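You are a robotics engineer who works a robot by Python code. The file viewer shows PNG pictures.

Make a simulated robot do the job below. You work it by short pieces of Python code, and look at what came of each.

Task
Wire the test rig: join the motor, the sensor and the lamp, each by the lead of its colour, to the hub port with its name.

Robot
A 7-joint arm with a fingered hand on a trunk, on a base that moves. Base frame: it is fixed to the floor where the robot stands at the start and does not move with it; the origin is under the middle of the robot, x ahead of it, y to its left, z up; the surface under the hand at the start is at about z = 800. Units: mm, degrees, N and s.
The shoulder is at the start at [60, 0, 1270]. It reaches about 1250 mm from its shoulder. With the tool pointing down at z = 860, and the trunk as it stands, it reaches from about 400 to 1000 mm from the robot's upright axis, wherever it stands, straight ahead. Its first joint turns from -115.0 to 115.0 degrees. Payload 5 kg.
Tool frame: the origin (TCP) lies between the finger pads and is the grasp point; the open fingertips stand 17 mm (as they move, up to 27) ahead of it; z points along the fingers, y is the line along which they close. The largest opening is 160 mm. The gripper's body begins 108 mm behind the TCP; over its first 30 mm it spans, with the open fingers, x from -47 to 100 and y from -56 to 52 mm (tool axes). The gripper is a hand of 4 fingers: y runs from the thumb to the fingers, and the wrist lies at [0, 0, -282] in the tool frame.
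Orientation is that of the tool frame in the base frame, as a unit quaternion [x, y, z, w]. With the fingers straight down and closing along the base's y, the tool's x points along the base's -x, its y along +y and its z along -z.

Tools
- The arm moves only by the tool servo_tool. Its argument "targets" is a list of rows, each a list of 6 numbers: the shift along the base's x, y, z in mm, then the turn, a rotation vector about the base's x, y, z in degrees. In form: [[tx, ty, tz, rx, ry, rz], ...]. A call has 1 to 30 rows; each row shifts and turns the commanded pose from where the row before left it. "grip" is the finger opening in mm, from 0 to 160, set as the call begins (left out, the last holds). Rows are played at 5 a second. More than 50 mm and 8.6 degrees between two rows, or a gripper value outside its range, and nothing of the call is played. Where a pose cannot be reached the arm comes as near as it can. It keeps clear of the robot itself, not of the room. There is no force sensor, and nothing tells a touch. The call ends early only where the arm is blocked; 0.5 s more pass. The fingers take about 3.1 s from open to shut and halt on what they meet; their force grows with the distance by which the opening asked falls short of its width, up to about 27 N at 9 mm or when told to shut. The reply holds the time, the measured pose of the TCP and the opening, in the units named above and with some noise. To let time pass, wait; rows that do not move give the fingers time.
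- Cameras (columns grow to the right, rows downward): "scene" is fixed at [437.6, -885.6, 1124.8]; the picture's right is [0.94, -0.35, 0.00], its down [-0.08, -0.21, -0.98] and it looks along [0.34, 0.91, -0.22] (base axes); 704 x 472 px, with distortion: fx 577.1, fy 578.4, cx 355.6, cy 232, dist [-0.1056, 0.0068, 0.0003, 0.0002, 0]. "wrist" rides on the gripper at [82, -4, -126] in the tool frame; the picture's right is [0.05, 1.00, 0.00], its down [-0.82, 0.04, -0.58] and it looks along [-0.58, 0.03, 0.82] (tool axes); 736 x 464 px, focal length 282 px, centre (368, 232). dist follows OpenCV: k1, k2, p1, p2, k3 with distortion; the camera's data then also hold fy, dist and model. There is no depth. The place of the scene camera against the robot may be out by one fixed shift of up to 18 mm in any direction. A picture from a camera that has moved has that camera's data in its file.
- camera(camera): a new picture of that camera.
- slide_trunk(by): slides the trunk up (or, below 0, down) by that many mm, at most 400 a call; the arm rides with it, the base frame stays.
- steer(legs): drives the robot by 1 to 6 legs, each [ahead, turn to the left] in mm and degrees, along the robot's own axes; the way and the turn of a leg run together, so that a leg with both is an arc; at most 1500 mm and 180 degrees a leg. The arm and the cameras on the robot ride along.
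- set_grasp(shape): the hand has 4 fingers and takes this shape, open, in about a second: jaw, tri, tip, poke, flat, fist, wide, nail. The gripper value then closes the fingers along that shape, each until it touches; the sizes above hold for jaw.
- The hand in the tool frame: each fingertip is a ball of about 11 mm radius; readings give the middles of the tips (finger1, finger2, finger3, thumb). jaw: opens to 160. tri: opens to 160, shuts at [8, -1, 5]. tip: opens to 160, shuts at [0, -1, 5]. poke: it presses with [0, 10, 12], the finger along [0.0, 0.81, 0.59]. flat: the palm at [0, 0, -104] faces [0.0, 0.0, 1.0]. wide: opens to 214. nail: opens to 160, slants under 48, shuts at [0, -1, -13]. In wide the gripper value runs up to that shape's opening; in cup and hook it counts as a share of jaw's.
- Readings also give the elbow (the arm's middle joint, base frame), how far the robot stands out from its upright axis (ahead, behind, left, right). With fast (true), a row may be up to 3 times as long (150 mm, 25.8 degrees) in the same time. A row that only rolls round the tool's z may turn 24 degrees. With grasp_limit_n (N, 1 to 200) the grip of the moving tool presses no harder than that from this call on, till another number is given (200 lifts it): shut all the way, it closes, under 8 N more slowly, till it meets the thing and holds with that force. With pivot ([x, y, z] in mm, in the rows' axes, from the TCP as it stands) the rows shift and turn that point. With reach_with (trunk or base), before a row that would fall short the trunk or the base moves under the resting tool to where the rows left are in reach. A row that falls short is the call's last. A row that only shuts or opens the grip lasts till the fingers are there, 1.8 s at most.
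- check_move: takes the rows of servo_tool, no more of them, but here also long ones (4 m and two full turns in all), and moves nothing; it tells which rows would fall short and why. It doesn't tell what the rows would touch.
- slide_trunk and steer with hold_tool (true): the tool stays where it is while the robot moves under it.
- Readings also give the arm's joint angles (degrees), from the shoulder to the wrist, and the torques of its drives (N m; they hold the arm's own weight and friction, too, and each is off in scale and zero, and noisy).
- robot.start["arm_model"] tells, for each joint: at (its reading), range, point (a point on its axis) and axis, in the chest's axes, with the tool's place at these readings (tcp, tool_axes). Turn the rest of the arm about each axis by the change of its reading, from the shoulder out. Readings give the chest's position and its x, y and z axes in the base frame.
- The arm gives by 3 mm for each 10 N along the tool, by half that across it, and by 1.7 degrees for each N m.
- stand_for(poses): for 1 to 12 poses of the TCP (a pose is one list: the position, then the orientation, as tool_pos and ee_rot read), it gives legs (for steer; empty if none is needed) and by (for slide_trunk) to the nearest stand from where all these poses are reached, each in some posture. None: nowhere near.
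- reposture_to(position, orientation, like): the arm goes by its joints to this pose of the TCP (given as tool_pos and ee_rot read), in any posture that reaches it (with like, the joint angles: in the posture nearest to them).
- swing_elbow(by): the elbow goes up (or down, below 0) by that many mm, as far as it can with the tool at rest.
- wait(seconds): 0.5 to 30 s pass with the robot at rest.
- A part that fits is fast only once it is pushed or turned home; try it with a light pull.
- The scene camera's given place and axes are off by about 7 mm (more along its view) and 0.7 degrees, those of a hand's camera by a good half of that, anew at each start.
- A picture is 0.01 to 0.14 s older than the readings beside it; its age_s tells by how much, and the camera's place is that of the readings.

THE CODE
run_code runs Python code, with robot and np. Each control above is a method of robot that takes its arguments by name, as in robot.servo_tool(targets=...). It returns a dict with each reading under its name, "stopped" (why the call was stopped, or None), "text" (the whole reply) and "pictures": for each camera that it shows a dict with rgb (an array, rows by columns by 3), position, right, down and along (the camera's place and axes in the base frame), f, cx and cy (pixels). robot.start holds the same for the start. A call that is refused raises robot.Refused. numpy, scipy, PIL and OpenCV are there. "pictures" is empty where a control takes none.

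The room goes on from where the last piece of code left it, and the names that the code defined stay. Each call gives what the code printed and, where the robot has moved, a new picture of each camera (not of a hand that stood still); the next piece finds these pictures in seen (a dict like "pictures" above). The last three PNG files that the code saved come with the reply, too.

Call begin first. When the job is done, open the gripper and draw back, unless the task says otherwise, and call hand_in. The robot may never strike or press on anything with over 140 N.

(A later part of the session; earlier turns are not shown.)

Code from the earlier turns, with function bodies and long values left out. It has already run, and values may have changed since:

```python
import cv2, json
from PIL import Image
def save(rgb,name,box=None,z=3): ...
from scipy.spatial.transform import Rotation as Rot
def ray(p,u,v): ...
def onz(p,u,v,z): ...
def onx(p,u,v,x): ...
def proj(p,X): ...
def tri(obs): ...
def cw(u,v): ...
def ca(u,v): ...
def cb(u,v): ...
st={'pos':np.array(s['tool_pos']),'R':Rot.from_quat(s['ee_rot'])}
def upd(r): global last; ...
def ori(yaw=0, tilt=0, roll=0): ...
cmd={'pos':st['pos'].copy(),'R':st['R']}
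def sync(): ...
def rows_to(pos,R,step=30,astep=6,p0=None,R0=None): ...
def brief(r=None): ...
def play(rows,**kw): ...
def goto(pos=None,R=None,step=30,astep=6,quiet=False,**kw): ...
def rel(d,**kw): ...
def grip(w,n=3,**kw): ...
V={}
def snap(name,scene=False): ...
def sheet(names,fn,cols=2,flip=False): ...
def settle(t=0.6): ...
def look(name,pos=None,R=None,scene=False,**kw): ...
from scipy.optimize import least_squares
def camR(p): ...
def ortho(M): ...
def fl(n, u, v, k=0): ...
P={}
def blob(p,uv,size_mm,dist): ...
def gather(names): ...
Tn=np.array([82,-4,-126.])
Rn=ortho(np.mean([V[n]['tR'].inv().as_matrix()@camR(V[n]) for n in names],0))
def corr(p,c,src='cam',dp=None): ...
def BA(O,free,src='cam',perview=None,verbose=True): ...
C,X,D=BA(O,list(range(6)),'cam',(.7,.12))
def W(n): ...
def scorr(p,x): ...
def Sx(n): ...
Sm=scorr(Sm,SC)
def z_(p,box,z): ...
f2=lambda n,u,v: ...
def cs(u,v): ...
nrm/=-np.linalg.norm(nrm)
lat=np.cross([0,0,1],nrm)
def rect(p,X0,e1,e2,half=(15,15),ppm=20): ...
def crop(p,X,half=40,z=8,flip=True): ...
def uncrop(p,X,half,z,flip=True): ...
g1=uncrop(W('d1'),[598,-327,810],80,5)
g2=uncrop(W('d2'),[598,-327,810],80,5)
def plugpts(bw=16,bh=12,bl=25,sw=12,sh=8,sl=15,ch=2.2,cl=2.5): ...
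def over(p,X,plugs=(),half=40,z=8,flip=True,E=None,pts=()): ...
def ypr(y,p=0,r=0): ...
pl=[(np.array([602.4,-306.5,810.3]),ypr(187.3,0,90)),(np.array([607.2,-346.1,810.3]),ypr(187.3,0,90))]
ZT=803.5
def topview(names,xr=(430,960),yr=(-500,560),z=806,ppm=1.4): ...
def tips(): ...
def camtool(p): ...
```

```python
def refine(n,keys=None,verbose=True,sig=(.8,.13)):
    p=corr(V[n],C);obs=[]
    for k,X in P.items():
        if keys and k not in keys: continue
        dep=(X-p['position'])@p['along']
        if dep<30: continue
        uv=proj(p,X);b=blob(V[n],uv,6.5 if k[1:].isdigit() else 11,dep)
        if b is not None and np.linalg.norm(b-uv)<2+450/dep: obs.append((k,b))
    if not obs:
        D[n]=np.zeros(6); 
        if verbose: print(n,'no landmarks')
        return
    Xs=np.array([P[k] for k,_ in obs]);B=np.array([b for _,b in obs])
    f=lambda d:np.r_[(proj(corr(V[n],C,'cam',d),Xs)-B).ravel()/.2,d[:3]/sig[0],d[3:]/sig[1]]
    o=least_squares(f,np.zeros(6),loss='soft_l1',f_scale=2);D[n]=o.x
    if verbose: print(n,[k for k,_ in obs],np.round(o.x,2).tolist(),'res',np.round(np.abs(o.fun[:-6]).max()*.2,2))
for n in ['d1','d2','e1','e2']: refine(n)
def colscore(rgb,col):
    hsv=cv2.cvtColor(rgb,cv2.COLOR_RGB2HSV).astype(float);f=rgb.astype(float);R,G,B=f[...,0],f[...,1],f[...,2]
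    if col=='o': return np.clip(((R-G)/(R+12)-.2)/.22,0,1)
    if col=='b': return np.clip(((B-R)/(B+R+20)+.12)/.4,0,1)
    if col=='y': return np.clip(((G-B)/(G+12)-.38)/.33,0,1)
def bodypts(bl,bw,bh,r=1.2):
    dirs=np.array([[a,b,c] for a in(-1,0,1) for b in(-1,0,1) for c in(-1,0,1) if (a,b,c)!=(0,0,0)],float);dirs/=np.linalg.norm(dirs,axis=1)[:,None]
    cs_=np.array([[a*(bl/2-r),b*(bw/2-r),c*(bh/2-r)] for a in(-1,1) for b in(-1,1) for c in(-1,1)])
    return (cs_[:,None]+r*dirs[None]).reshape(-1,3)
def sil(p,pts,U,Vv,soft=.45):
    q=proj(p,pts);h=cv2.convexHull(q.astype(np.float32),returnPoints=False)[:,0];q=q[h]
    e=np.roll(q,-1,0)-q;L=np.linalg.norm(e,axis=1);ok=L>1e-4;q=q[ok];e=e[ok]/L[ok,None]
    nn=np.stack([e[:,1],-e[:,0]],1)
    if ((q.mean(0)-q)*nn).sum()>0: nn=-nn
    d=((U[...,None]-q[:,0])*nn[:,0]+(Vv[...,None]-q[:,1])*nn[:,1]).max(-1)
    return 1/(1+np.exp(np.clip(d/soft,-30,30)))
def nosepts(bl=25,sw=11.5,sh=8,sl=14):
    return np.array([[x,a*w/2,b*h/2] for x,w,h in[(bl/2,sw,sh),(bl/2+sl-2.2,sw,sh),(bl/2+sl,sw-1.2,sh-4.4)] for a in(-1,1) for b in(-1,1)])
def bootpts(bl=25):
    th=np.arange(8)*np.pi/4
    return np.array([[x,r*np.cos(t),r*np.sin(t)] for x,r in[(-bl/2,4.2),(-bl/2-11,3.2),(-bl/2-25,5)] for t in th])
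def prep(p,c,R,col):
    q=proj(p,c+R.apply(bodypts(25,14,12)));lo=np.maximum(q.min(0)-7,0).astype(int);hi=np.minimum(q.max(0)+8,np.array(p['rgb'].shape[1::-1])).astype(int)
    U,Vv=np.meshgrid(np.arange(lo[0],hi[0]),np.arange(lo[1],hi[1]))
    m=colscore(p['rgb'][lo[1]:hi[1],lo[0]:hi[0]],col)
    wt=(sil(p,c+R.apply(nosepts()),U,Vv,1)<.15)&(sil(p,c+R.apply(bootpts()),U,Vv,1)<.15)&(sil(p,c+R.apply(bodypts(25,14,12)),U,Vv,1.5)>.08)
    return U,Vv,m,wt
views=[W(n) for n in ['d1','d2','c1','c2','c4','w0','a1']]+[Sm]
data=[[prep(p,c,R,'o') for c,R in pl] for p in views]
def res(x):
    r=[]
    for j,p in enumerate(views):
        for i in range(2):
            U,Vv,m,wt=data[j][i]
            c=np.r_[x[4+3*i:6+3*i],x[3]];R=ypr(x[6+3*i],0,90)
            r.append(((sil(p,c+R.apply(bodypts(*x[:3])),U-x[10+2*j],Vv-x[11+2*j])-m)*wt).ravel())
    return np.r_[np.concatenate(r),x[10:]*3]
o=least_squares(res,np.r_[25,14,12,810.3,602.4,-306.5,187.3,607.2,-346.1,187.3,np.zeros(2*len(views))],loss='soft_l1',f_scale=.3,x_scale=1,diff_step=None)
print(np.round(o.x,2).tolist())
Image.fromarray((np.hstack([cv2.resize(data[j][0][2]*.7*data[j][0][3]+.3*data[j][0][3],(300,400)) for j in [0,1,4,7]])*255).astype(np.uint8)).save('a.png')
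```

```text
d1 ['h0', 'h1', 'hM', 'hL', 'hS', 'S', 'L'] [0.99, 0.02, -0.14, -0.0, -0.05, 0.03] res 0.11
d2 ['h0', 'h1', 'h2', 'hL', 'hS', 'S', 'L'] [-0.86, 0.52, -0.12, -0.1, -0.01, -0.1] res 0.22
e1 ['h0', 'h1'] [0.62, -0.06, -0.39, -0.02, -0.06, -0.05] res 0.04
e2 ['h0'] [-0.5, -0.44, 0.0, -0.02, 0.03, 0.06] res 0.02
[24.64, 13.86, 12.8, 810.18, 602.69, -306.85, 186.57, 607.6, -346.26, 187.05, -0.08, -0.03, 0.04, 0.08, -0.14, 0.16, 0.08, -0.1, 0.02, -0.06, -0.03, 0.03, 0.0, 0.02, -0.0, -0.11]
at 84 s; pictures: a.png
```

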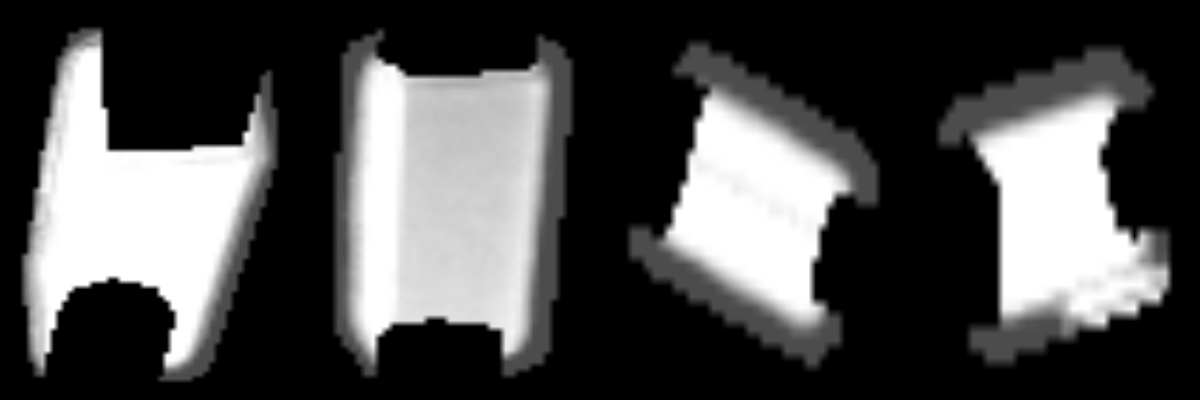

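```python
pl=[(np.array([602.7,-306.85,810.2]),ypr(186.6,0,90)),(np.array([607.6,-346.26,810.2]),ypr(187.05,0,90))]
G1=lambda a,b:(W('d1'),)+g1(a,b)[1:];G2=lambda a,b:(W('d2'),)+g2(a,b)[1:]
def loc(X,i): return np.round(ypr(186.8).inv().apply(X-pl[i][0]),1)
for nm,i,o in [('root',0,[G1(92,428),G2(973,456)]),('root',0,[G1(196,425),G2(1046,455)]),('root',1,[G1(593,406),G2(1351,430)]),('root',1,[G1(694,403),G2(1421,428)]),('tiptop',0,[G1(110,600),G2(1000,608)]),('shoulder',0,[G1(60,570),G2(960,588)]),('shoulder',0,[G1(170,568),G2(1047,578)])]:
    X,e=tri(o);print(nm,loc(X,i),e)
t=tri([G1(110,600),G2(1000,608)])[0]
print('tip bottom',loc(onx(*G1(120,701),t[0]),0))
t=tri([G1(170,568),G2(1047,578)])[0]
print('shoulder bottom',loc(onx(*G1(182,668),t[0]),0))
PE=plugpts(13.3,12.2,24,11,8,14,2.2,2.2)
Image.fromarray(np.hstack([over(W('d1'),pl[0][0]-[10,0,0],pl,45,9),crop(W('d1'),pl[0][0]-[10,0,0],45,9)])).save('a.png')
Image.fromarray(np.hstack([over(Sm,[598,-327,810],pl,32,12,False),over(W('c4'),[598,-327,810],pl,32,12)])).save('b.png')
```

```text
root [12.5 -4.3  5.5] [0.2, 0.2]
root [12.9  3.7  5.9] [0.1, 0.1]
root [12.8 -4.1  5.7] [0.1, 0.1]
root [13.2  3.7  6.1] [0.5, 0.5]
tiptop [25.9 -0.3  5.2] [0.2, 0.2]
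shoulder [24.1 -4.2  5.8] [0.2, 0.2]
shoulder [23.7  3.8  5. ] [0.2, 0.2]
tip bottom [26.  -0.2 -5.5]
shoulder bottom [23.7  3.9 -5.7]
at 84 s; pictures: a.png, b.png
```

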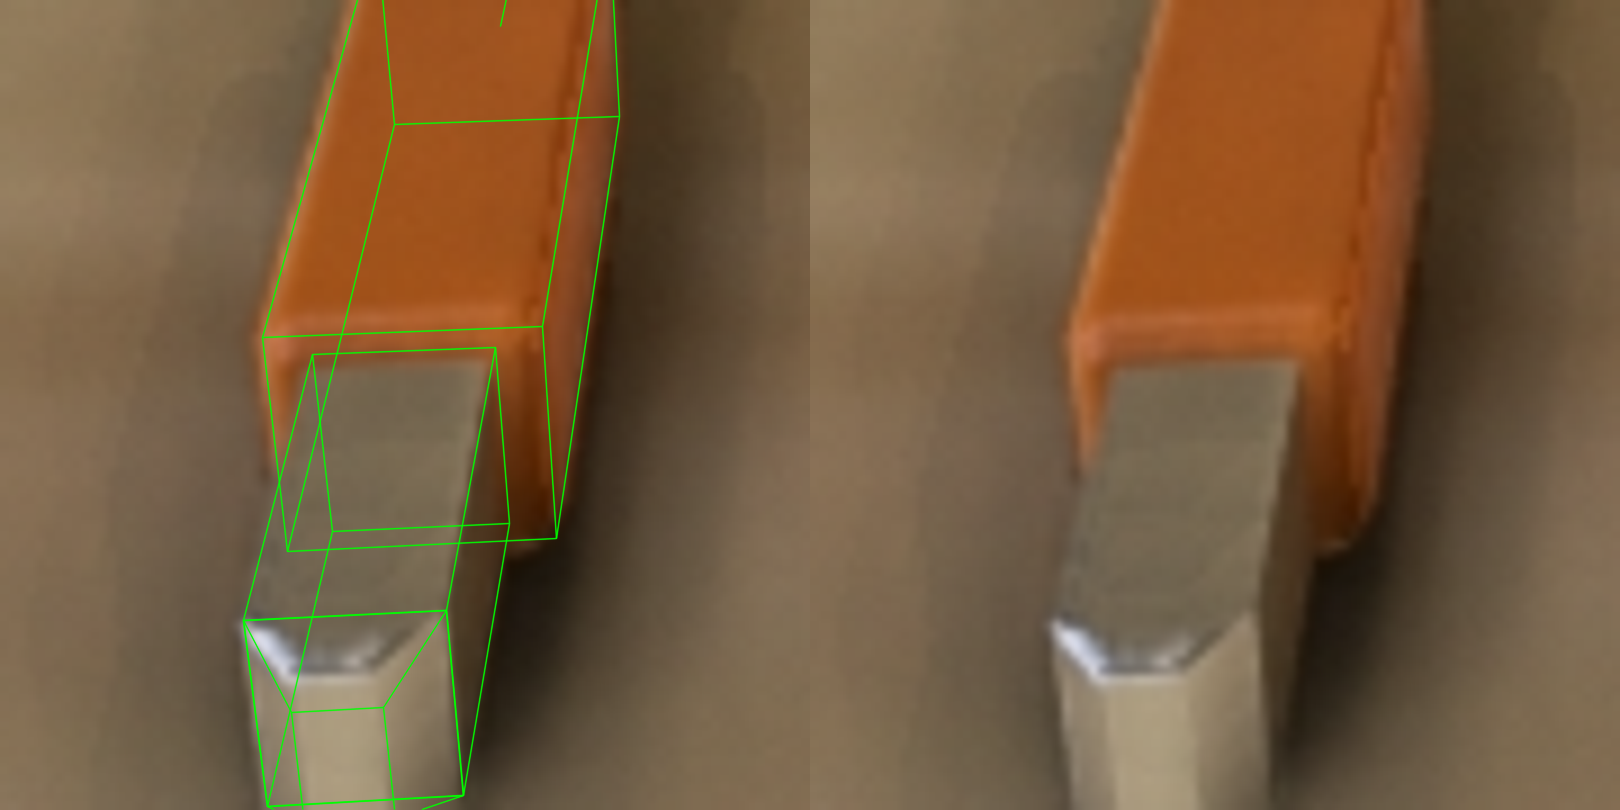

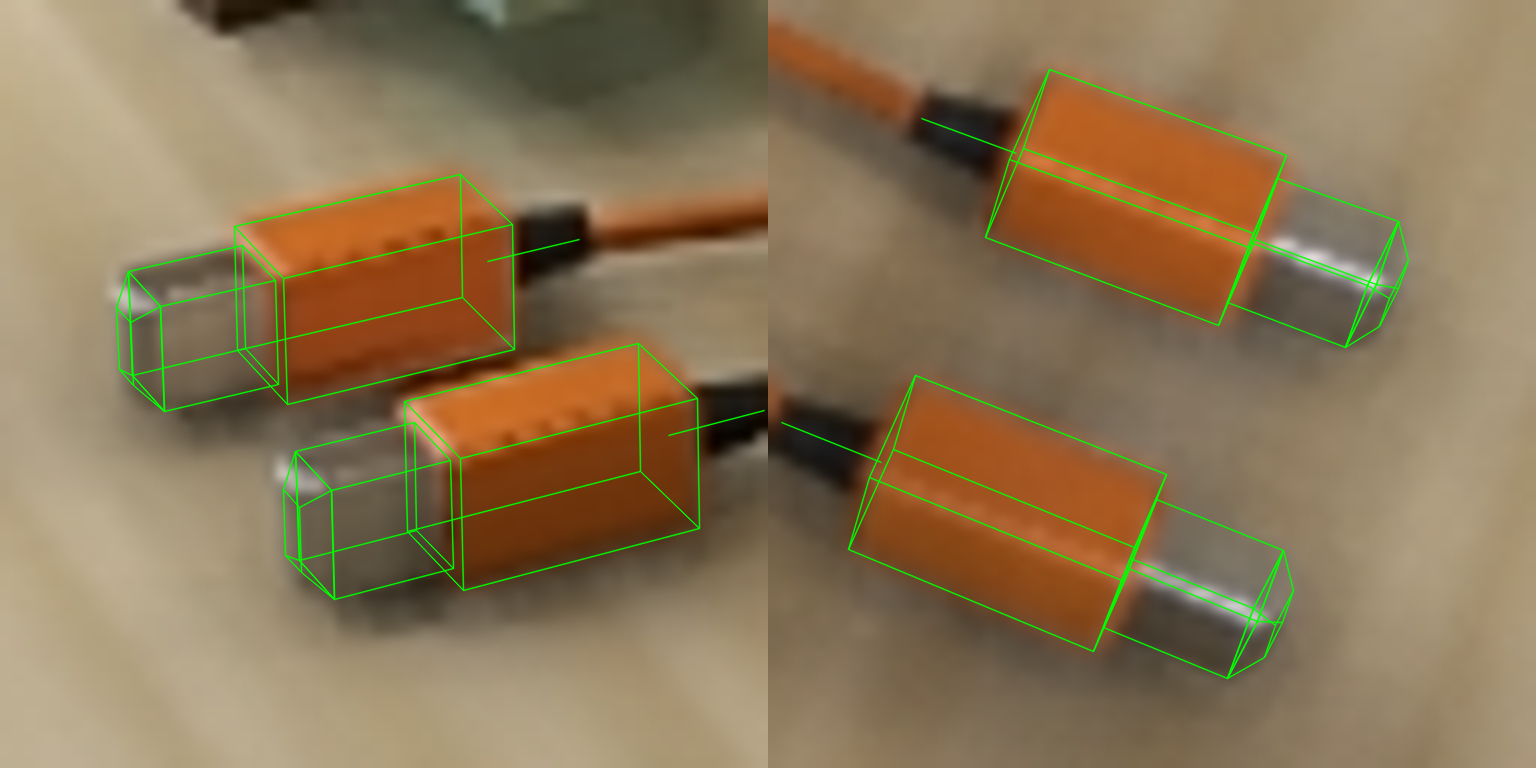

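```python
BL,BW,BH=25,14.5,12.5
def plugE():
    E=[]
    def ring(x,w,h): return [np.array([x,a*w/2,b*h/2]) for a,b in[(1,1),(1,-1),(-1,-1),(-1,1)]]
    def link(r1,r2):
        for i in range(4): E.extend([(r1[i],r1[(i+1)%4]),(r2[i],r2[(i+1)%4]),(r1[i],r2[i])])
    link(ring(-BL/2,BW,BH),ring(BL/2,BW,BH));link(ring(BL/2,11.8,8),ring(24.3,11.8,8));link(ring(24.3,11.8,8),ring(26.5,10.6,3.6))
    E.append((np.array([-BL/2,0,0]),np.array([-BL/2-11,0,0])))
    return np.array(E)
PE=plugE()
PIN=np.array([0,-1,5.2])
def est(n):
    # best tool pose of view n (landmark-refined camera)
    p=corr(V[n],np.zeros(10),'cam',D.get(n)); q=W(n)
    Rt=Rot.from_matrix(ortho(camR(p)@Rn.T))
    Tc=Tn+Rn@C[:3]
    return q['position']-Rt.apply(Tc),Rt
def balls(n):
    t,R=est(n);return t+R.apply(V[n]['ft'])
_snap=snap
def snap(name,scene=False):
    p=_snap(name,scene);p['ft']=np.array(last['fingertips']);D.pop(name,None);return p
def ballE(n,p):
    out=[]
    B=balls(n)
    for b,r in [(B[1],10),(B[3],11.5)]:
        d=b-p['position'];d/=np.linalg.norm(d);e1=np.cross(d,[0,0,1.]);e1/=np.linalg.norm(e1);e2=np.cross(d,e1)
        out+= [b+r*(np.cos(t)*e1+np.sin(t)*e2) for t in np.arange(12)*np.pi/6]
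    return out
def pin_goto(X,R,**kw): return goto(np.array(X)-R.apply(PIN),R,**kw)
Rg=ori(-173,28)
goto([680,-400,870],grip=19)
pin_goto([610,-348,860],Rg)
pin_goto([610,-348,835],Rg);settle();snap('f1',True);refine('f1')
print(est('f1')[0],st['pos'],balls('f1'))
Image.fromarray(np.hstack([over(W('f1'),pl[1][0],pl,80,5,pts=ballE('f1',W('f1'))),over(Sx('f1'),pl[1][0],pl,50,8,False,pts=ballE('f1',Sx('f1')))])).save('a.png')
```

```text
t 84.9 pos [ 680.2 -399.6  867.5] err [ 0.2  0.4 -2.5] rot err [ 0.2  0.2 -0. ] w 18.5 q [28.6 57.1 -6.4 88.6  9.5 35.  43.1] 
t 86.6 pos [ 611.1 -348.7  863.1] err [-1.4 -0.  -1.5] rot err [0.1 0.3 0.1] w 18.2 q [ 14.6  63.8 -17.8  82.9   1.2  58.8  56. ] 
t 87.3 pos [ 609.8 -348.6  835.7] err [-2.7  0.1 -3.9] rot err [0.2 0.4 0.1] w 18.2 q [ 15.4  66.1 -16.5  81.5   0.5  57.8  57. ] 
f1 ['h0', 'h1'] [0.21, -0.98, -0.31, -0.04, -0.02, -0.01] res 0.05
[ 612.  -349.6  838.6] [ 612.  -349.8  836.4] [[ 659.9 -468.8  836.9]
 [ 612.2 -369.   833. ]
 [ 607.6 -476.2  866.2]
 [ 607.2 -327.1  835.6]]
at 88 s; pictures: scene, wrist, a.png
```

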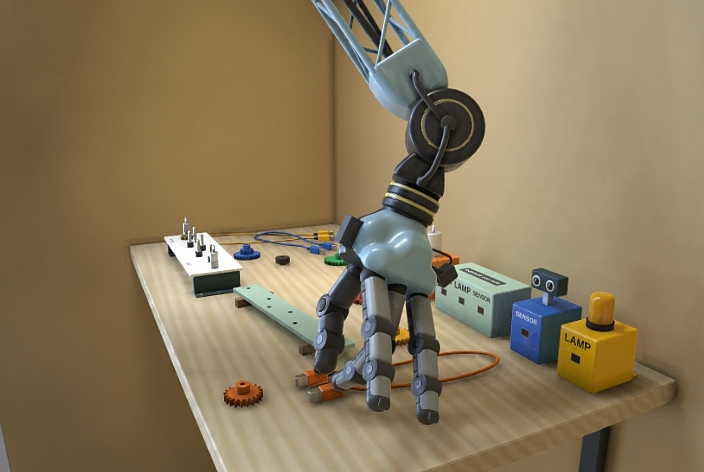

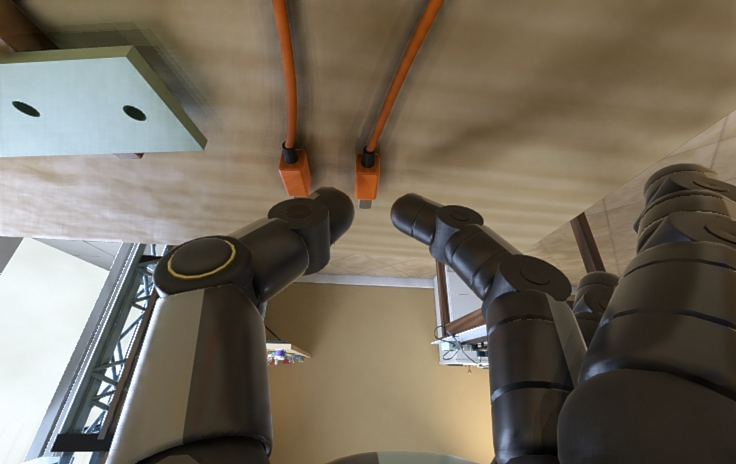

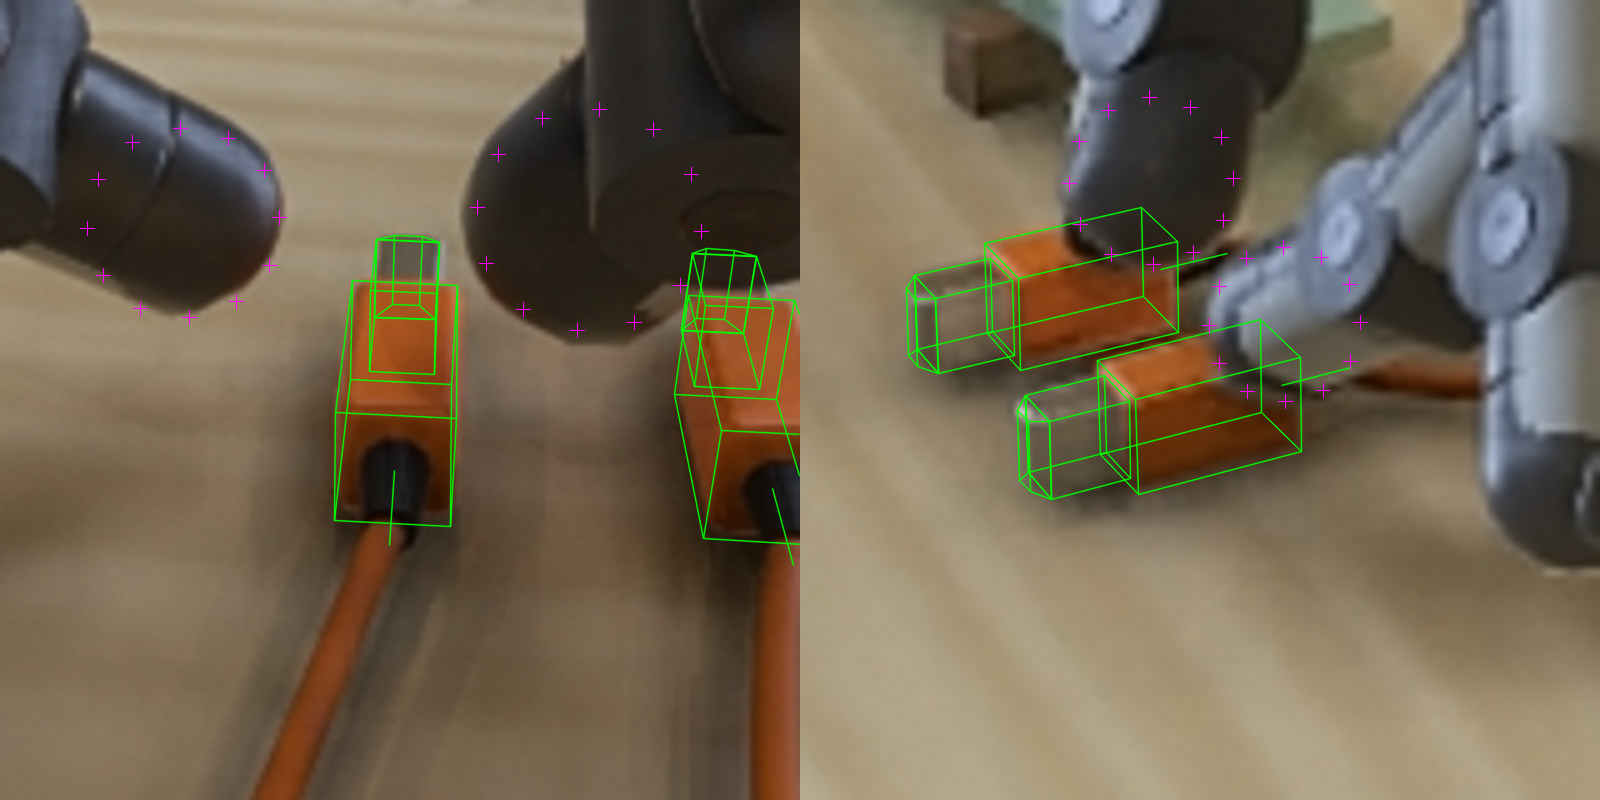

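```python
def tq(): return np.array(last['joint torques'])
Rg=ori(-173,28,2.5)
pin_goto([610,-347.7,822],Rg,step=8);settle();print(tq())
pin_goto([610,-347.7,815.3],Rg,step=4);settle();print(tq());snap('f2',True);refine('f2');print(balls('f2'))
grip(0,6,grasp_limit_n=12);settle();print(tq(),last['fingertips']);snap('f3',True);refine('f3');print(balls('f3'))
rel([0,0,25],step=6);settle();snap('f4',True);refine('f4');print(balls('f4'),last['width'])
def duo(ns,X,fn,plugs=(),hw=60,hs=40):
    A=[over(W(n),balls(n)[[1,3]].mean(0) if X is None else X,plugs,hw,480//(2*hw)) for n in ns]
    B=[over(Sx(n),balls(n)[[1,3]].mean(0) if X is None else X,plugs,hs,480//(2*hs),False) for n in ns]
    Image.fromarray(np.vstack([np.hstack(A),np.hstack(B)])).save(fn)
duo(['f2','f3','f4'],None,'a.png')
```

```text
t 88.8 pos [ 612.  -348.7  823.8] err [-0.5 -0.5 -2.8] rot err [ 0.1  0.1 -0.1] w 18.2 q [ 13.8  67.  -17.6  82.4   0.2  55.2  59.2] 
[ -2.6 -46.9  -8.9  -8.5  -0.9   1.    0. ]
t 90.0 pos [ 613.1 -347.6  821.2] err [0.6 0.6 1.3] rot err [ 0.2 -0.  -0.2] w 18.2 q [ 13.9  67.4 -17.6  82.    0.3  55.2  59.1] 
[ -2.6 -43.4  -7.4  -9.2  -0.2  -0.2   0.1]
f2 ['h0'] [-0.14, 0.02, 0.21, 0.01, 0.01, 0.0] res 0.01
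[[ 659.1 -467.3  824.5]
 [ 611.4 -367.7  816.5]
 [ 606.6 -473.6  853.7]
 [ 606.4 -325.8  817.6]]
t 92.8 pos [ 613.1 -348.2  820.7] err [ 0.6 -0.   0.8] rot err [ 0.2 -0.  -0.2] w 10.4 q [ 13.9  67.4 -17.5  82.    0.3  55.1  59.1] 
[ -3.  -42.9  -7.9  -7.3  -0.1   0.5  -0. ] [[30.1, 99.1, 2.0], [0.6, 11.1, 6.3], [-30.2, 94.4, 5.7], [-0.1, -19.8, 3.2]]
f3 ['h0'] [0.13, -0.24, -0.42, -0.02, -0.02, 0.01] res 0.01
[[ 650.1 -444.9  810.6]
 [ 611.7 -360.5  816.4]
 [ 594.7 -445.6  835.2]
 [ 608.8 -329.6  818.1]]
t 94.7 pos [ 612.7 -349.2  843.5] err [ 0.2 -1.  -1.4] rot err [ 0.3 -0.  -0.1] w 8.9 q [ 13.8  65.3 -17.9  83.2   0.2  56.   58.7] 
f4 ['h0'] [0.59, 0.2, -0.39, -0.0, -0.04, -0.03] res 0.01
[[ 647.2 -441.8  828.7]
 [ 609.8 -362.5  837.9]
 [ 594.8 -448.3  857.9]
 [ 606.5 -330.7  839.1]] 8.9
at 95 s; pictures: scene, wrist, a.png
```

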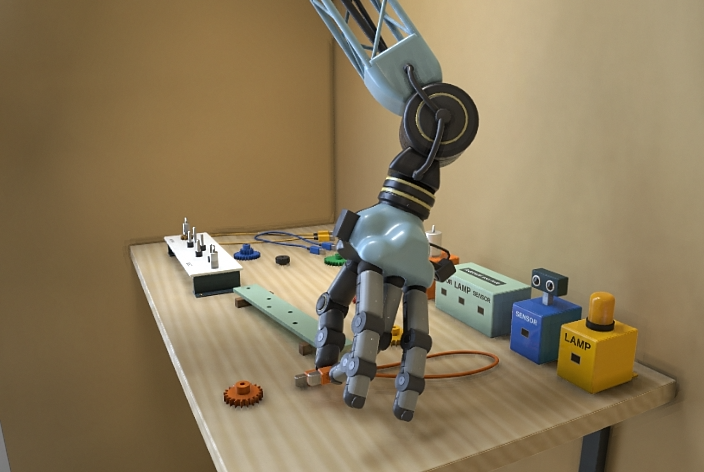

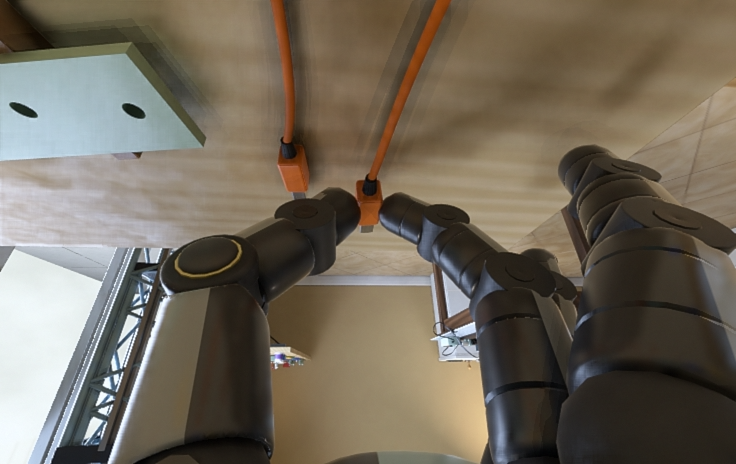

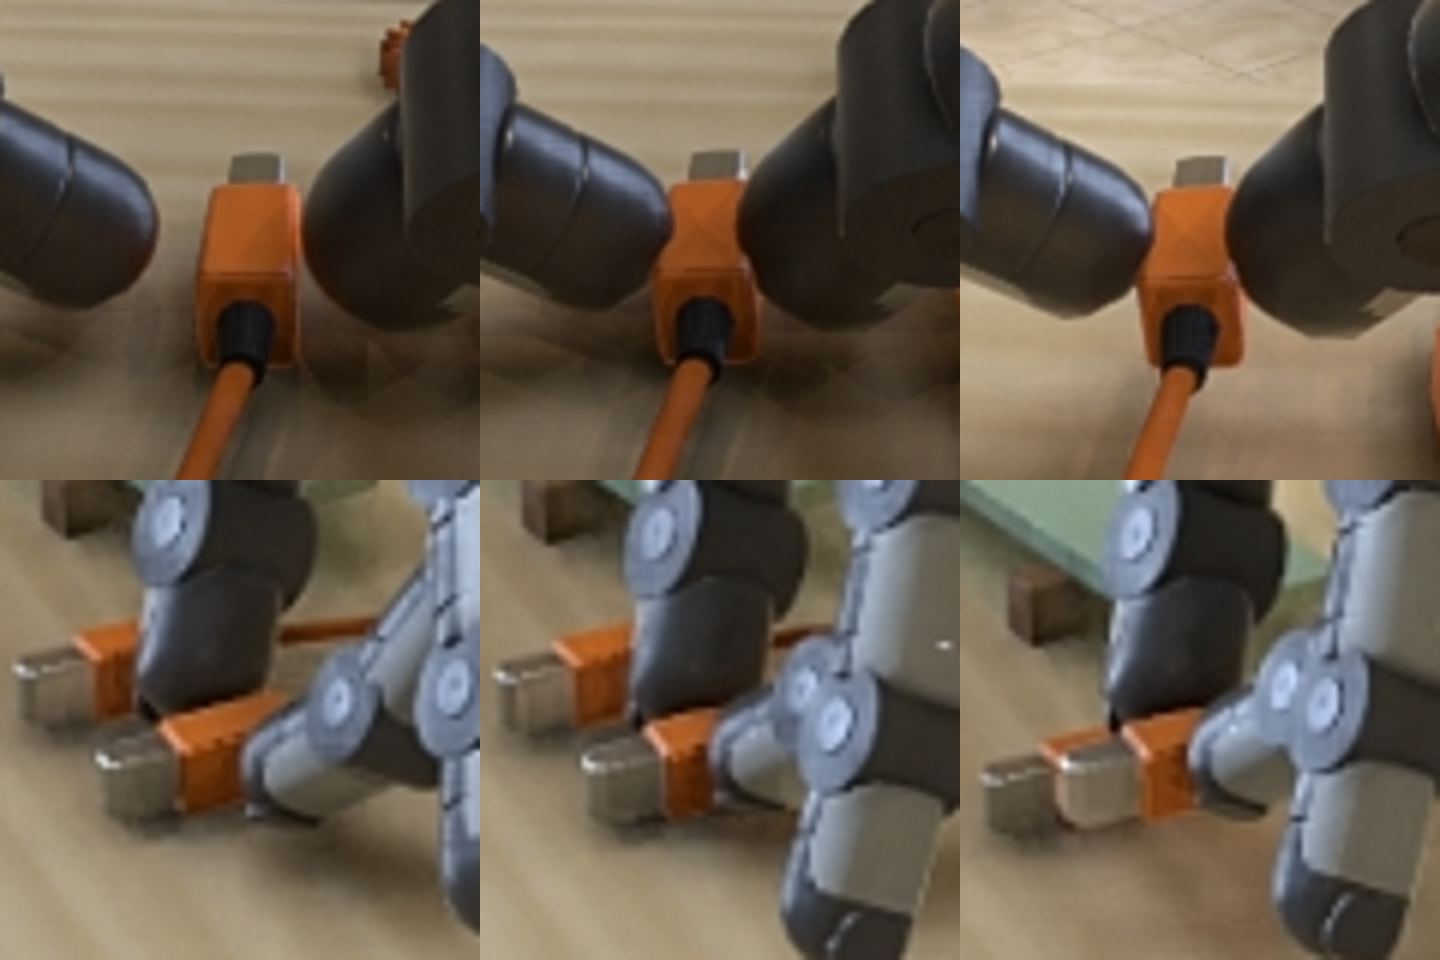

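```python
grip(0,5,grasp_limit_n=200);settle();print(last['fingertips']);snap('f5',True);refine('f5')
grip(5,5);settle();print(last['fingertips']);snap('f6',True);refine('f6')
rel([0,0,50],step=12);settle();print(last['fingertips']);snap('f7',True);refine('f7')
duo(['f5','f6','f7'],None,'a.png')
```

```text
t 96.4 pos [ 612.6 -349.2  843.3] err [ 0.1 -1.  -1.6] rot err [0.3 0.2 0. ] w 8.9 q [ 13.8  65.3 -17.9  83.1   0.2  56.1  58.7] 
[[29.9, 95.0, 5.1], [-0.3, 12.8, 5.8], [-29.6, 95.5, 4.0], [0.4, -18.3, 3.5]]
f5 ['h0'] [0.58, 0.19, -0.39, -0.0, -0.04, -0.03] res 0.01
t 98.6 pos [ 612.6 -349.3  843.3] err [ 0.1 -1.1 -1.6] rot err [0.3 0.2 0. ] w 9.3 q [ 13.8  65.3 -17.9  83.1   0.2  56.1  58.7] 
[[29.8, 95.9, 2.6], [0.0, 13.1, 6.0], [-29.7, 97.3, 3.2], [-0.7, -17.2, 3.9]]
f6 ['h0'] [0.59, 0.19, -0.4, -0.01, -0.04, -0.03] res 0.01
t 100.6 pos [ 611.9 -347.9  892.9] err [-0.6  0.3 -2. ] rot err [ 0.3 -0.  -0.1] w 8.8 q [ 13.1  60.7 -18.7  85.2  -0.3  58.5  57.9] 
[[29.7, 100.3, 1.6], [0.5, 13.4, 6.1], [-30.6, 99.3, 1.9], [-0.7, -17.2, 3.9]]
f7 ['h0', 'h1', 'h2'] [0.52, -0.33, 0.46, 0.04, 0.01, -0.12] res 0.09
at 101 s; pictures: scene, wrist, a.png
```

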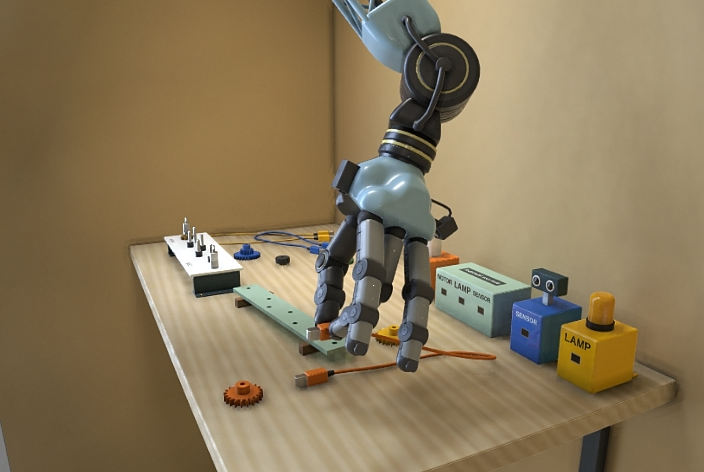

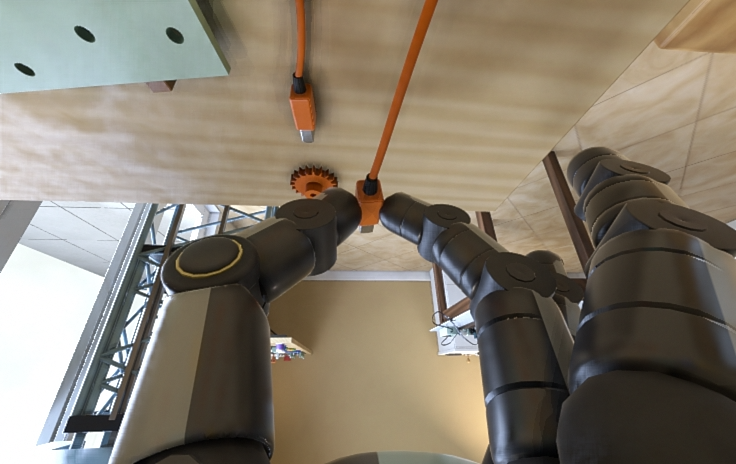

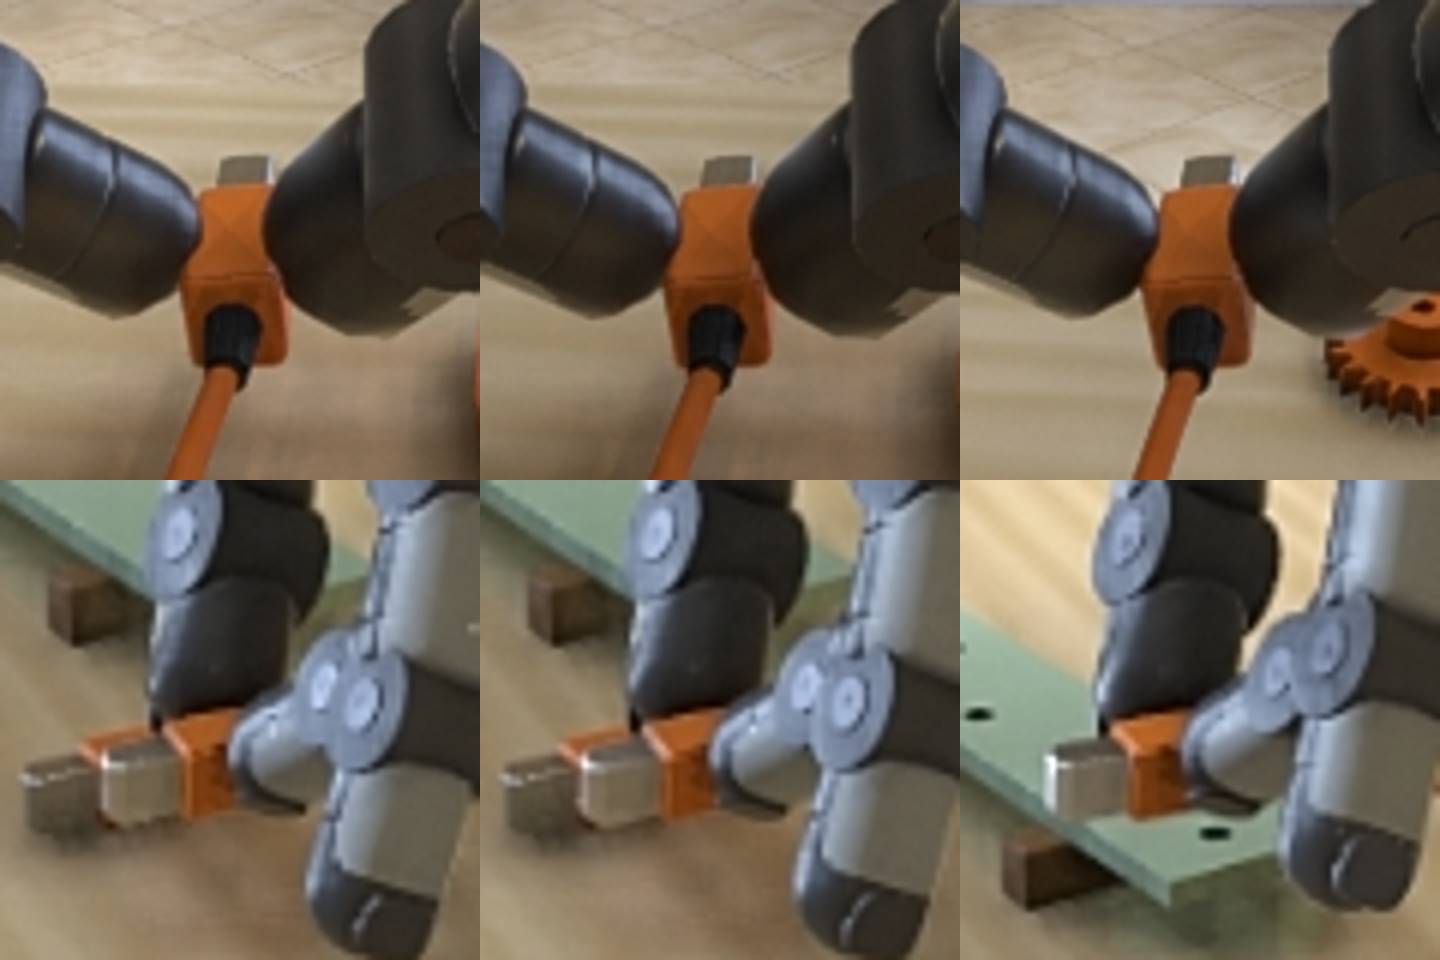

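```python
for i in range(3):
    settle(1.5);print(last['fingertips'])
def pin_now(): return cmd['pos']+cmd['R'].apply(PIN)
def pin_move(X,R,step=20,astep=5,**kw):
    # straight line of the pinch point
    X0=pin_now();R0=cmd['R'];X=X0 if X is None else np.array(X,float);R=R0 if R is None else R
    rv=(R*R0.inv()).as_rotvec();n=max(1,int(np.ceil(max(np.linalg.norm(X-X0)/step,np.degrees(np.linalg.norm(rv))/astep))))
    rows=[];pp=cmd['pos']
    for i in range(1,n+1):
        Ri=Rot.from_rotvec(rv*i/n)*R0;pi=X0+(X-X0)*i/n-Ri.apply(PIN)
        rows.append(list(np.r_[pi-pp,np.degrees(rv)/n]));pp=pi
    play(rows,**kw);brief()
pin_move([612,-375,890],ori(-173,28,45));settle();snap('f8',True);print(last['fingertips'])
save(V['s_f8']['rgb'],'a.png',(260,200,560,440),4)
```

```text
[[29.7, 100.3, 1.6], [0.5, 13.4, 6.1], [-30.6, 99.3, 1.9], [-0.7, -17.2, 3.9]]
[[29.7, 100.3, 1.6], [0.5, 13.4, 6.1], [-30.6, 99.3, 1.9], [-0.7, -17.2, 3.9]]
[[29.7, 100.3, 1.6], [0.5, 13.4, 6.1], [-30.6, 99.3, 1.9], [-0.7, -17.2, 3.9]]
t 108.0 pos [ 613.8 -373.4  891.4] err [-0.3 -1.2 -2.6] rot err [ 0.1  0.2 -0.1] w 8.6 q [-14.8  72.8 -43.1  94.2  -9.3  41.9  93.6] 
[[29.7, 100.9, 1.2], [0.5, 13.4, 6.1], [-30.5, 101.6, 1.2], [-0.3, -19.3, 5.0]]
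at 109 s; pictures: scene, wrist, a.png
```

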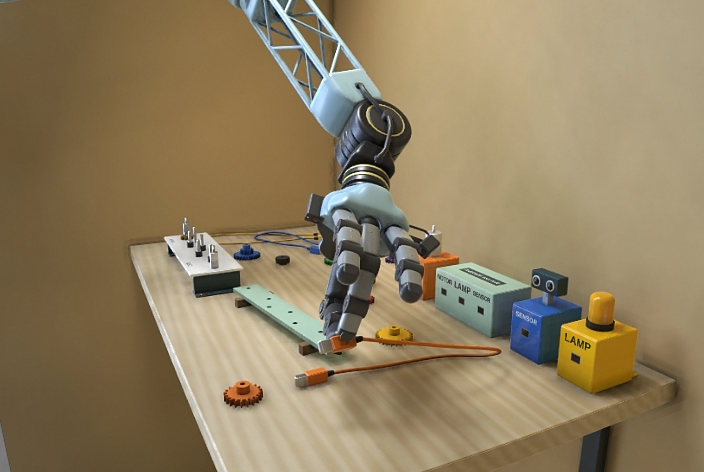

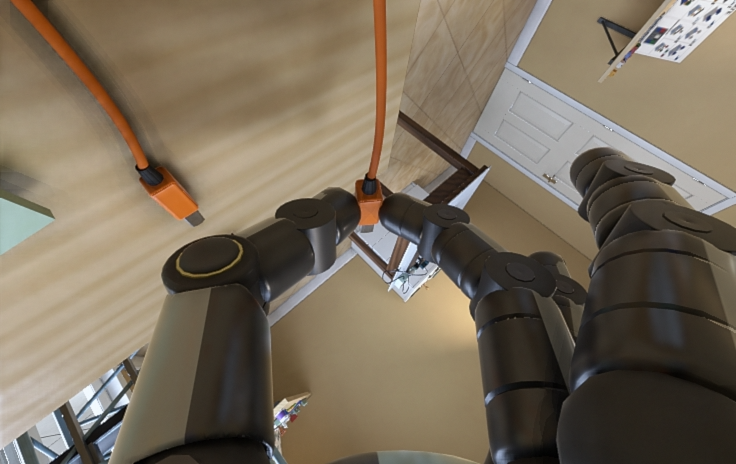

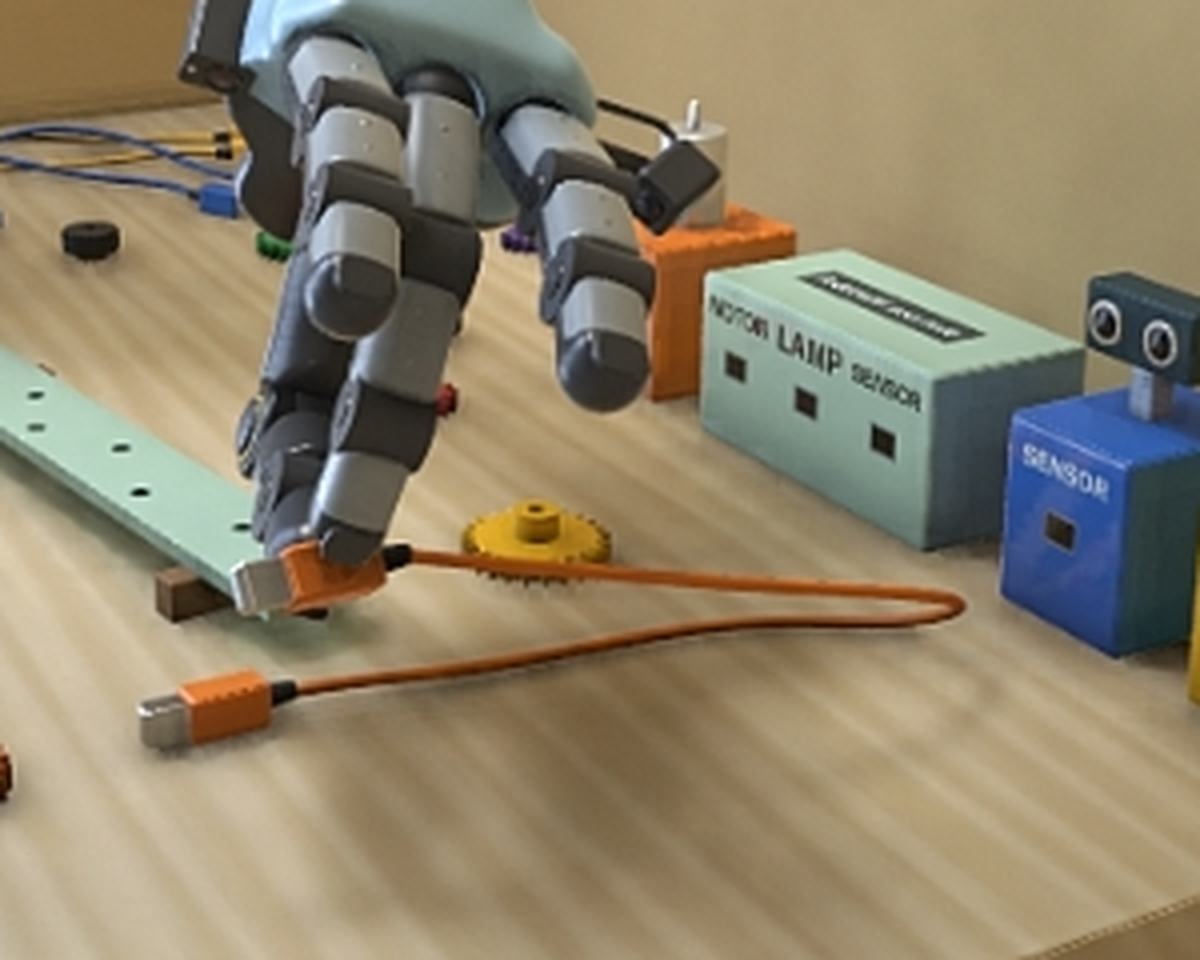

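```python
Rc_t=Rn@Rot.from_rotvec(np.radians(C[3:6])).as_matrix();Tc_t=Tn+Rn@C[:3]
CT=dict(position=Tc_t,right=Rc_t[:,0],down=Rc_t[:,1],along=Rc_t[:,2],f=282.4,cx=368,cy=232)
print(Tc_t)
for nm,uv,x in [('thDIP',(305,211),12.5),('thPIP',(207,257),15),('thPIP edge',(160,280),15),('thDIP edge',(276,214),12.5),('fDIP',(446,213),10),('fPIP',(523,274),11),('fDIPe',(469,219),10),('fPIPe',(563,287),11)]:
    print(nm,onx(CT,*uv,x))
def handpts(mode='tip'):
    return [('thumb',(0,-18,4),12.5),('thDIP',(0,-33,-17),14),('thPIP',(0,-58,-48),17),('thbase',(0,-38,-105),20),('fin',(0,13,6),10),('fDIP',(0,31,-8),11),('fPIP',(0,52,-40),13),
     ('idleA',(30,100,2),10.5),('idleB',(-30,100,2),10.5),('cam',(88,-4,-135),24),('palmA',(35,45,-115),18),('palmB',(-35,45,-115),18),('palmC',(35,-40,-125),18),('palmD',(-35,-40,-125),18),('wrist',(0,0,-282),55)]
def clear(R):
    return {n:round(float(R.apply(np.array(c)-PIN)[2]-r),0) for n,c,r in handpts()}
for t in [0,28]:
  for ro in [45,55,65,75,90]: print(t,ro,clear(ori(0,t,ro)))
```

```text
[  76.8   -6.9 -121.8]
thDIP [ 12.5 -30.4 -17.5]
thPIP [ 15.  -55.4 -52.3]
thPIP edge [ 15.  -63.9 -63. ]
thDIP edge [ 12.5 -41.9 -20.9]
fDIP [ 10.   33.1 -10. ]
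fPIP [ 11.   50.5 -50.5]
fDIPe [ 10.   42.6 -14.4]
fPIPe [ 11.   61.5 -56.1]
0 45 {'thumb': -24.0, 'thDIP': -21.0, 'thPIP': -20.0, 'thbase': 32.0, 'fin': -1.0, 'fDIP': 21.0, 'fPIP': 56.0, 'idleA': 63.0, 'idleB': 63.0, 'cam': 73.0, 'palmA': 100.0, 'palmB': 100.0, 'palmC': 46.0, 'palmD': 46.0, 'wrist': 149.0}
0 55 {'thumb': -26.0, 'thDIP': -27.0, 'thPIP': -33.0, 'thbase': 13.0, 'fin': 1.0, 'fDIP': 23.0, 'fPIP': 56.0, 'idleA': 74.0, 'idleB': 74.0, 'cam': 54.0, 'palmA': 89.0, 'palmB': 89.0, 'palmC': 25.0, 'palmD': 25.0, 'wrist': 111.0}
0 65 {'thumb': -27.0, 'thDIP': -34.0, 'thPIP': -46.0, 'thbase': -7.0, 'fin': 2.0, 'fDIP': 24.0, 'fPIP': 54.0, 'idleA': 82.0, 'idleB': 82.0, 'cam': 33.0, 'palmA': 74.0, 'palmB': 74.0, 'palmC': 2.0, 'palmD': 2.0, 'wrist': 67.0}
0 75 {'thumb': -29.0, 'thDIP': -39.0, 'thPIP': -58.0, 'thbase': -27.0, 'fin': 3.0, 'fDIP': 23.0, 'fPIP': 50.0, 'idleA': 88.0, 'idleB': 88.0, 'cam': 9.0, 'palmA': 58.0, 'palmB': 58.0, 'palmC': -22.0, 'palmD': -22.0, 'wrist': 20.0}
0 90 {'thumb': -30.0, 'thDIP': -46.0, 'thPIP': -74.0, 'thbase': -57.0, 'fin': 4.0, 'fDIP': 21.0, 'fPIP': 40.0, 'idleA': 90.0, 'idleB': 90.0, 'cam': -27.0, 'palmA': 28.0, 'palmB': 28.0, 'palmC': -57.0, 'palmD': -57.0, 'wrist': -54.0}
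28 45 {'thumb': -24.0, 'thDIP': -23.0, 'thPIP': -24.0, 'thbase': 23.0, 'fin': -1.0, 'fDIP': 20.0, 'fPIP': 53.0, 'idleA': 53.0, 'idleB': 73.0, 'cam': 32.0, 'palmA': 78.0, 'palmB': 101.0, 'palmC': 24.0, 'palmD': 47.0, 'wrist': 125.0}
28 55 {'thumb': -26.0, 'thDIP': -29.0, 'thPIP': -37.0, 'thbase': 6.0, 'fin': 1.0, 'fDIP': 22.0, 'fPIP': 53.0, 'idleA': 66.0, 'idleB': 82.0, 'cam': 21.0, 'palmA': 71.0, 'palmB': 90.0, 'palmC': 7.0, 'palmD': 25.0, 'wrist': 91.0}
28 65 {'thumb': -27.0, 'thDIP': -35.0, 'thPIP': -49.0, 'thbase': -12.0, 'fin': 2.0, 'fDIP': 23.0, 'fPIP': 52.0, 'idleA': 76.0, 'idleB': 88.0, 'cam': 8.0, 'palmA': 62.0, 'palmB': 75.0, 'palmC': -12.0, 'palmD': 2.0, 'wrist': 53.0}
28 75 {'thumb': -29.0, 'thDIP': -40.0, 'thPIP': -60.0, 'thbase': -31.0, 'fin': 3.0, 'fDIP': 23.0, 'fPIP': 49.0, 'idleA': 84.0, 'idleB': 91.0, 'cam': -6.0, 'palmA': 50.0, 'palmB': 58.0, 'palmC': -30.0, 'palmD': -22.0, 'wrist': 12.0}
28 90 {'thumb': -30.0, 'thDIP': -46.0, 'thPIP': -74.0, 'thbase': -57.0, 'fin': 4.0, 'fDIP': 21.0, 'fPIP': 40.0, 'idleA': 90.0, 'idleB': 90.0, 'cam': -27.0, 'palmA': 28.0, 'palmB': 28.0, 'palmC': -57.0, 'palmD': -57.0, 'wrist': -54.0}
at 109 s; pictures: none, as the robot has not moved
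```

```python
pin_move([612,-385,870],ori(-173,28,2.5))
pin_move([612,-385,828],None,step=10);settle();snap('g0',True);refine('g0');print(balls('g0'),tq())
pin_move([612,-385,818],None,step=4);settle();print(tq())
grip(24,4);settle();print(last['fingertips'])
pin_move([615,-385,860],ori(-173,0,0));settle();snap('g1',True);refine('g1')
def fitplug(ps,c,yaw,roll,col,free='xyw',pitch=0,maskfn=None,it=2):
    x=np.r_[c,yaw,pitch,roll].astype(float);idx=['xyzwpr'.index(k) for k in free]
    BP=bodypts(BL+.3,BW+.3,BH+.3)
    for _ in range(it):
        data=[prep(p,x[:3],ypr(*x[3:]),col) for p in ps]
        data=[(U,Vv,m,wt&(p['rgb'][Vv,U].max(-1)>45)) for p,(U,Vv,m,wt) in zip(ps,data)]
        def res(d):
            y=x.copy();y[idx]+=d;pts=y[:3]+ypr(*y[3:]).apply(BP)
            return np.concatenate([((sil(p,pts,U,Vv)-m)*wt).ravel() for p,(U,Vv,m,wt) in zip(ps,data)])
        o=least_squares(res,np.zeros(len(idx)),loss='soft_l1',f_scale=.3,jac='3-point');x[idx]+=o.x
    print('fit',np.round(x,1),'cost',round(o.cost,1))
    return x[:3],ypr(*x[3:])
save(V['s_g1']['rgb'],'a.png',(260,200,560,440),4)
```

```text
t 110.9 pos [ 613.2 -386.7  873.4] err [-1.3 -1.2 -1.2] rot err [ 0.3 -0.1  0.3] w 8.2 q [ 16.5  63.9 -18.   80.9  -1.4  58.7  56.4] 
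t 112.5 pos [ 613.3 -385.8  830.9] err [-1.2 -0.3 -1.7] rot err [ 0.3 -0.1  0.3] w 8.7 q [ 16.7  67.6 -17.7  79.3  -0.8  56.7  57. ] 
g0 no landmarks
[[ 650.9 -483.7  820.7]
 [ 611.6 -399.7  827.2]
 [ 598.2 -488.8  849.8]
 [ 608.5 -368.   827.8]] [ -3.2 -48.   -7.4  -9.6  -0.7   1.   -0.1]
t 114.1 pos [ 613.3 -384.9  821.3] err [-1.2  0.6 -1.3] rot err [ 0.1 -0.   0.1] w 9.3 q [ 16.8  68.6 -17.6  78.7  -0.7  56.3  57.2] 
[ -2.5 -45.3  -7.4  -9.7  -0.6   0.6  -0.2]
t 117.1 pos [ 613.4 -385.8  822. ] err [-1.1 -0.3 -0.6] rot err [0.4 0.  0.3] w 25.5 q [ 17.   68.6 -17.4  78.5  -0.6  56.6  57. ] 
[[29.8, 125.3, -15.4], [-0.4, 23.6, 7.4], [-29.9, 125.0, -15.3], [0.0, -27.9, 4.9]]
t 119.6 pos [ 613.7 -387.4  863.8] err [-1.4 -1.4 -1.4] rot err [0.1 0.4 0.2] w 23.8 q [31.6 53.4 -4.5 99.2  7.7 27.8 41.8] 
g1 ['h0', 'h1'] [0.58, -1.46, -0.33, -0.06, -0.04, -0.02] res 0.12
at 120 s; pictures: scene, wrist, a.png
```

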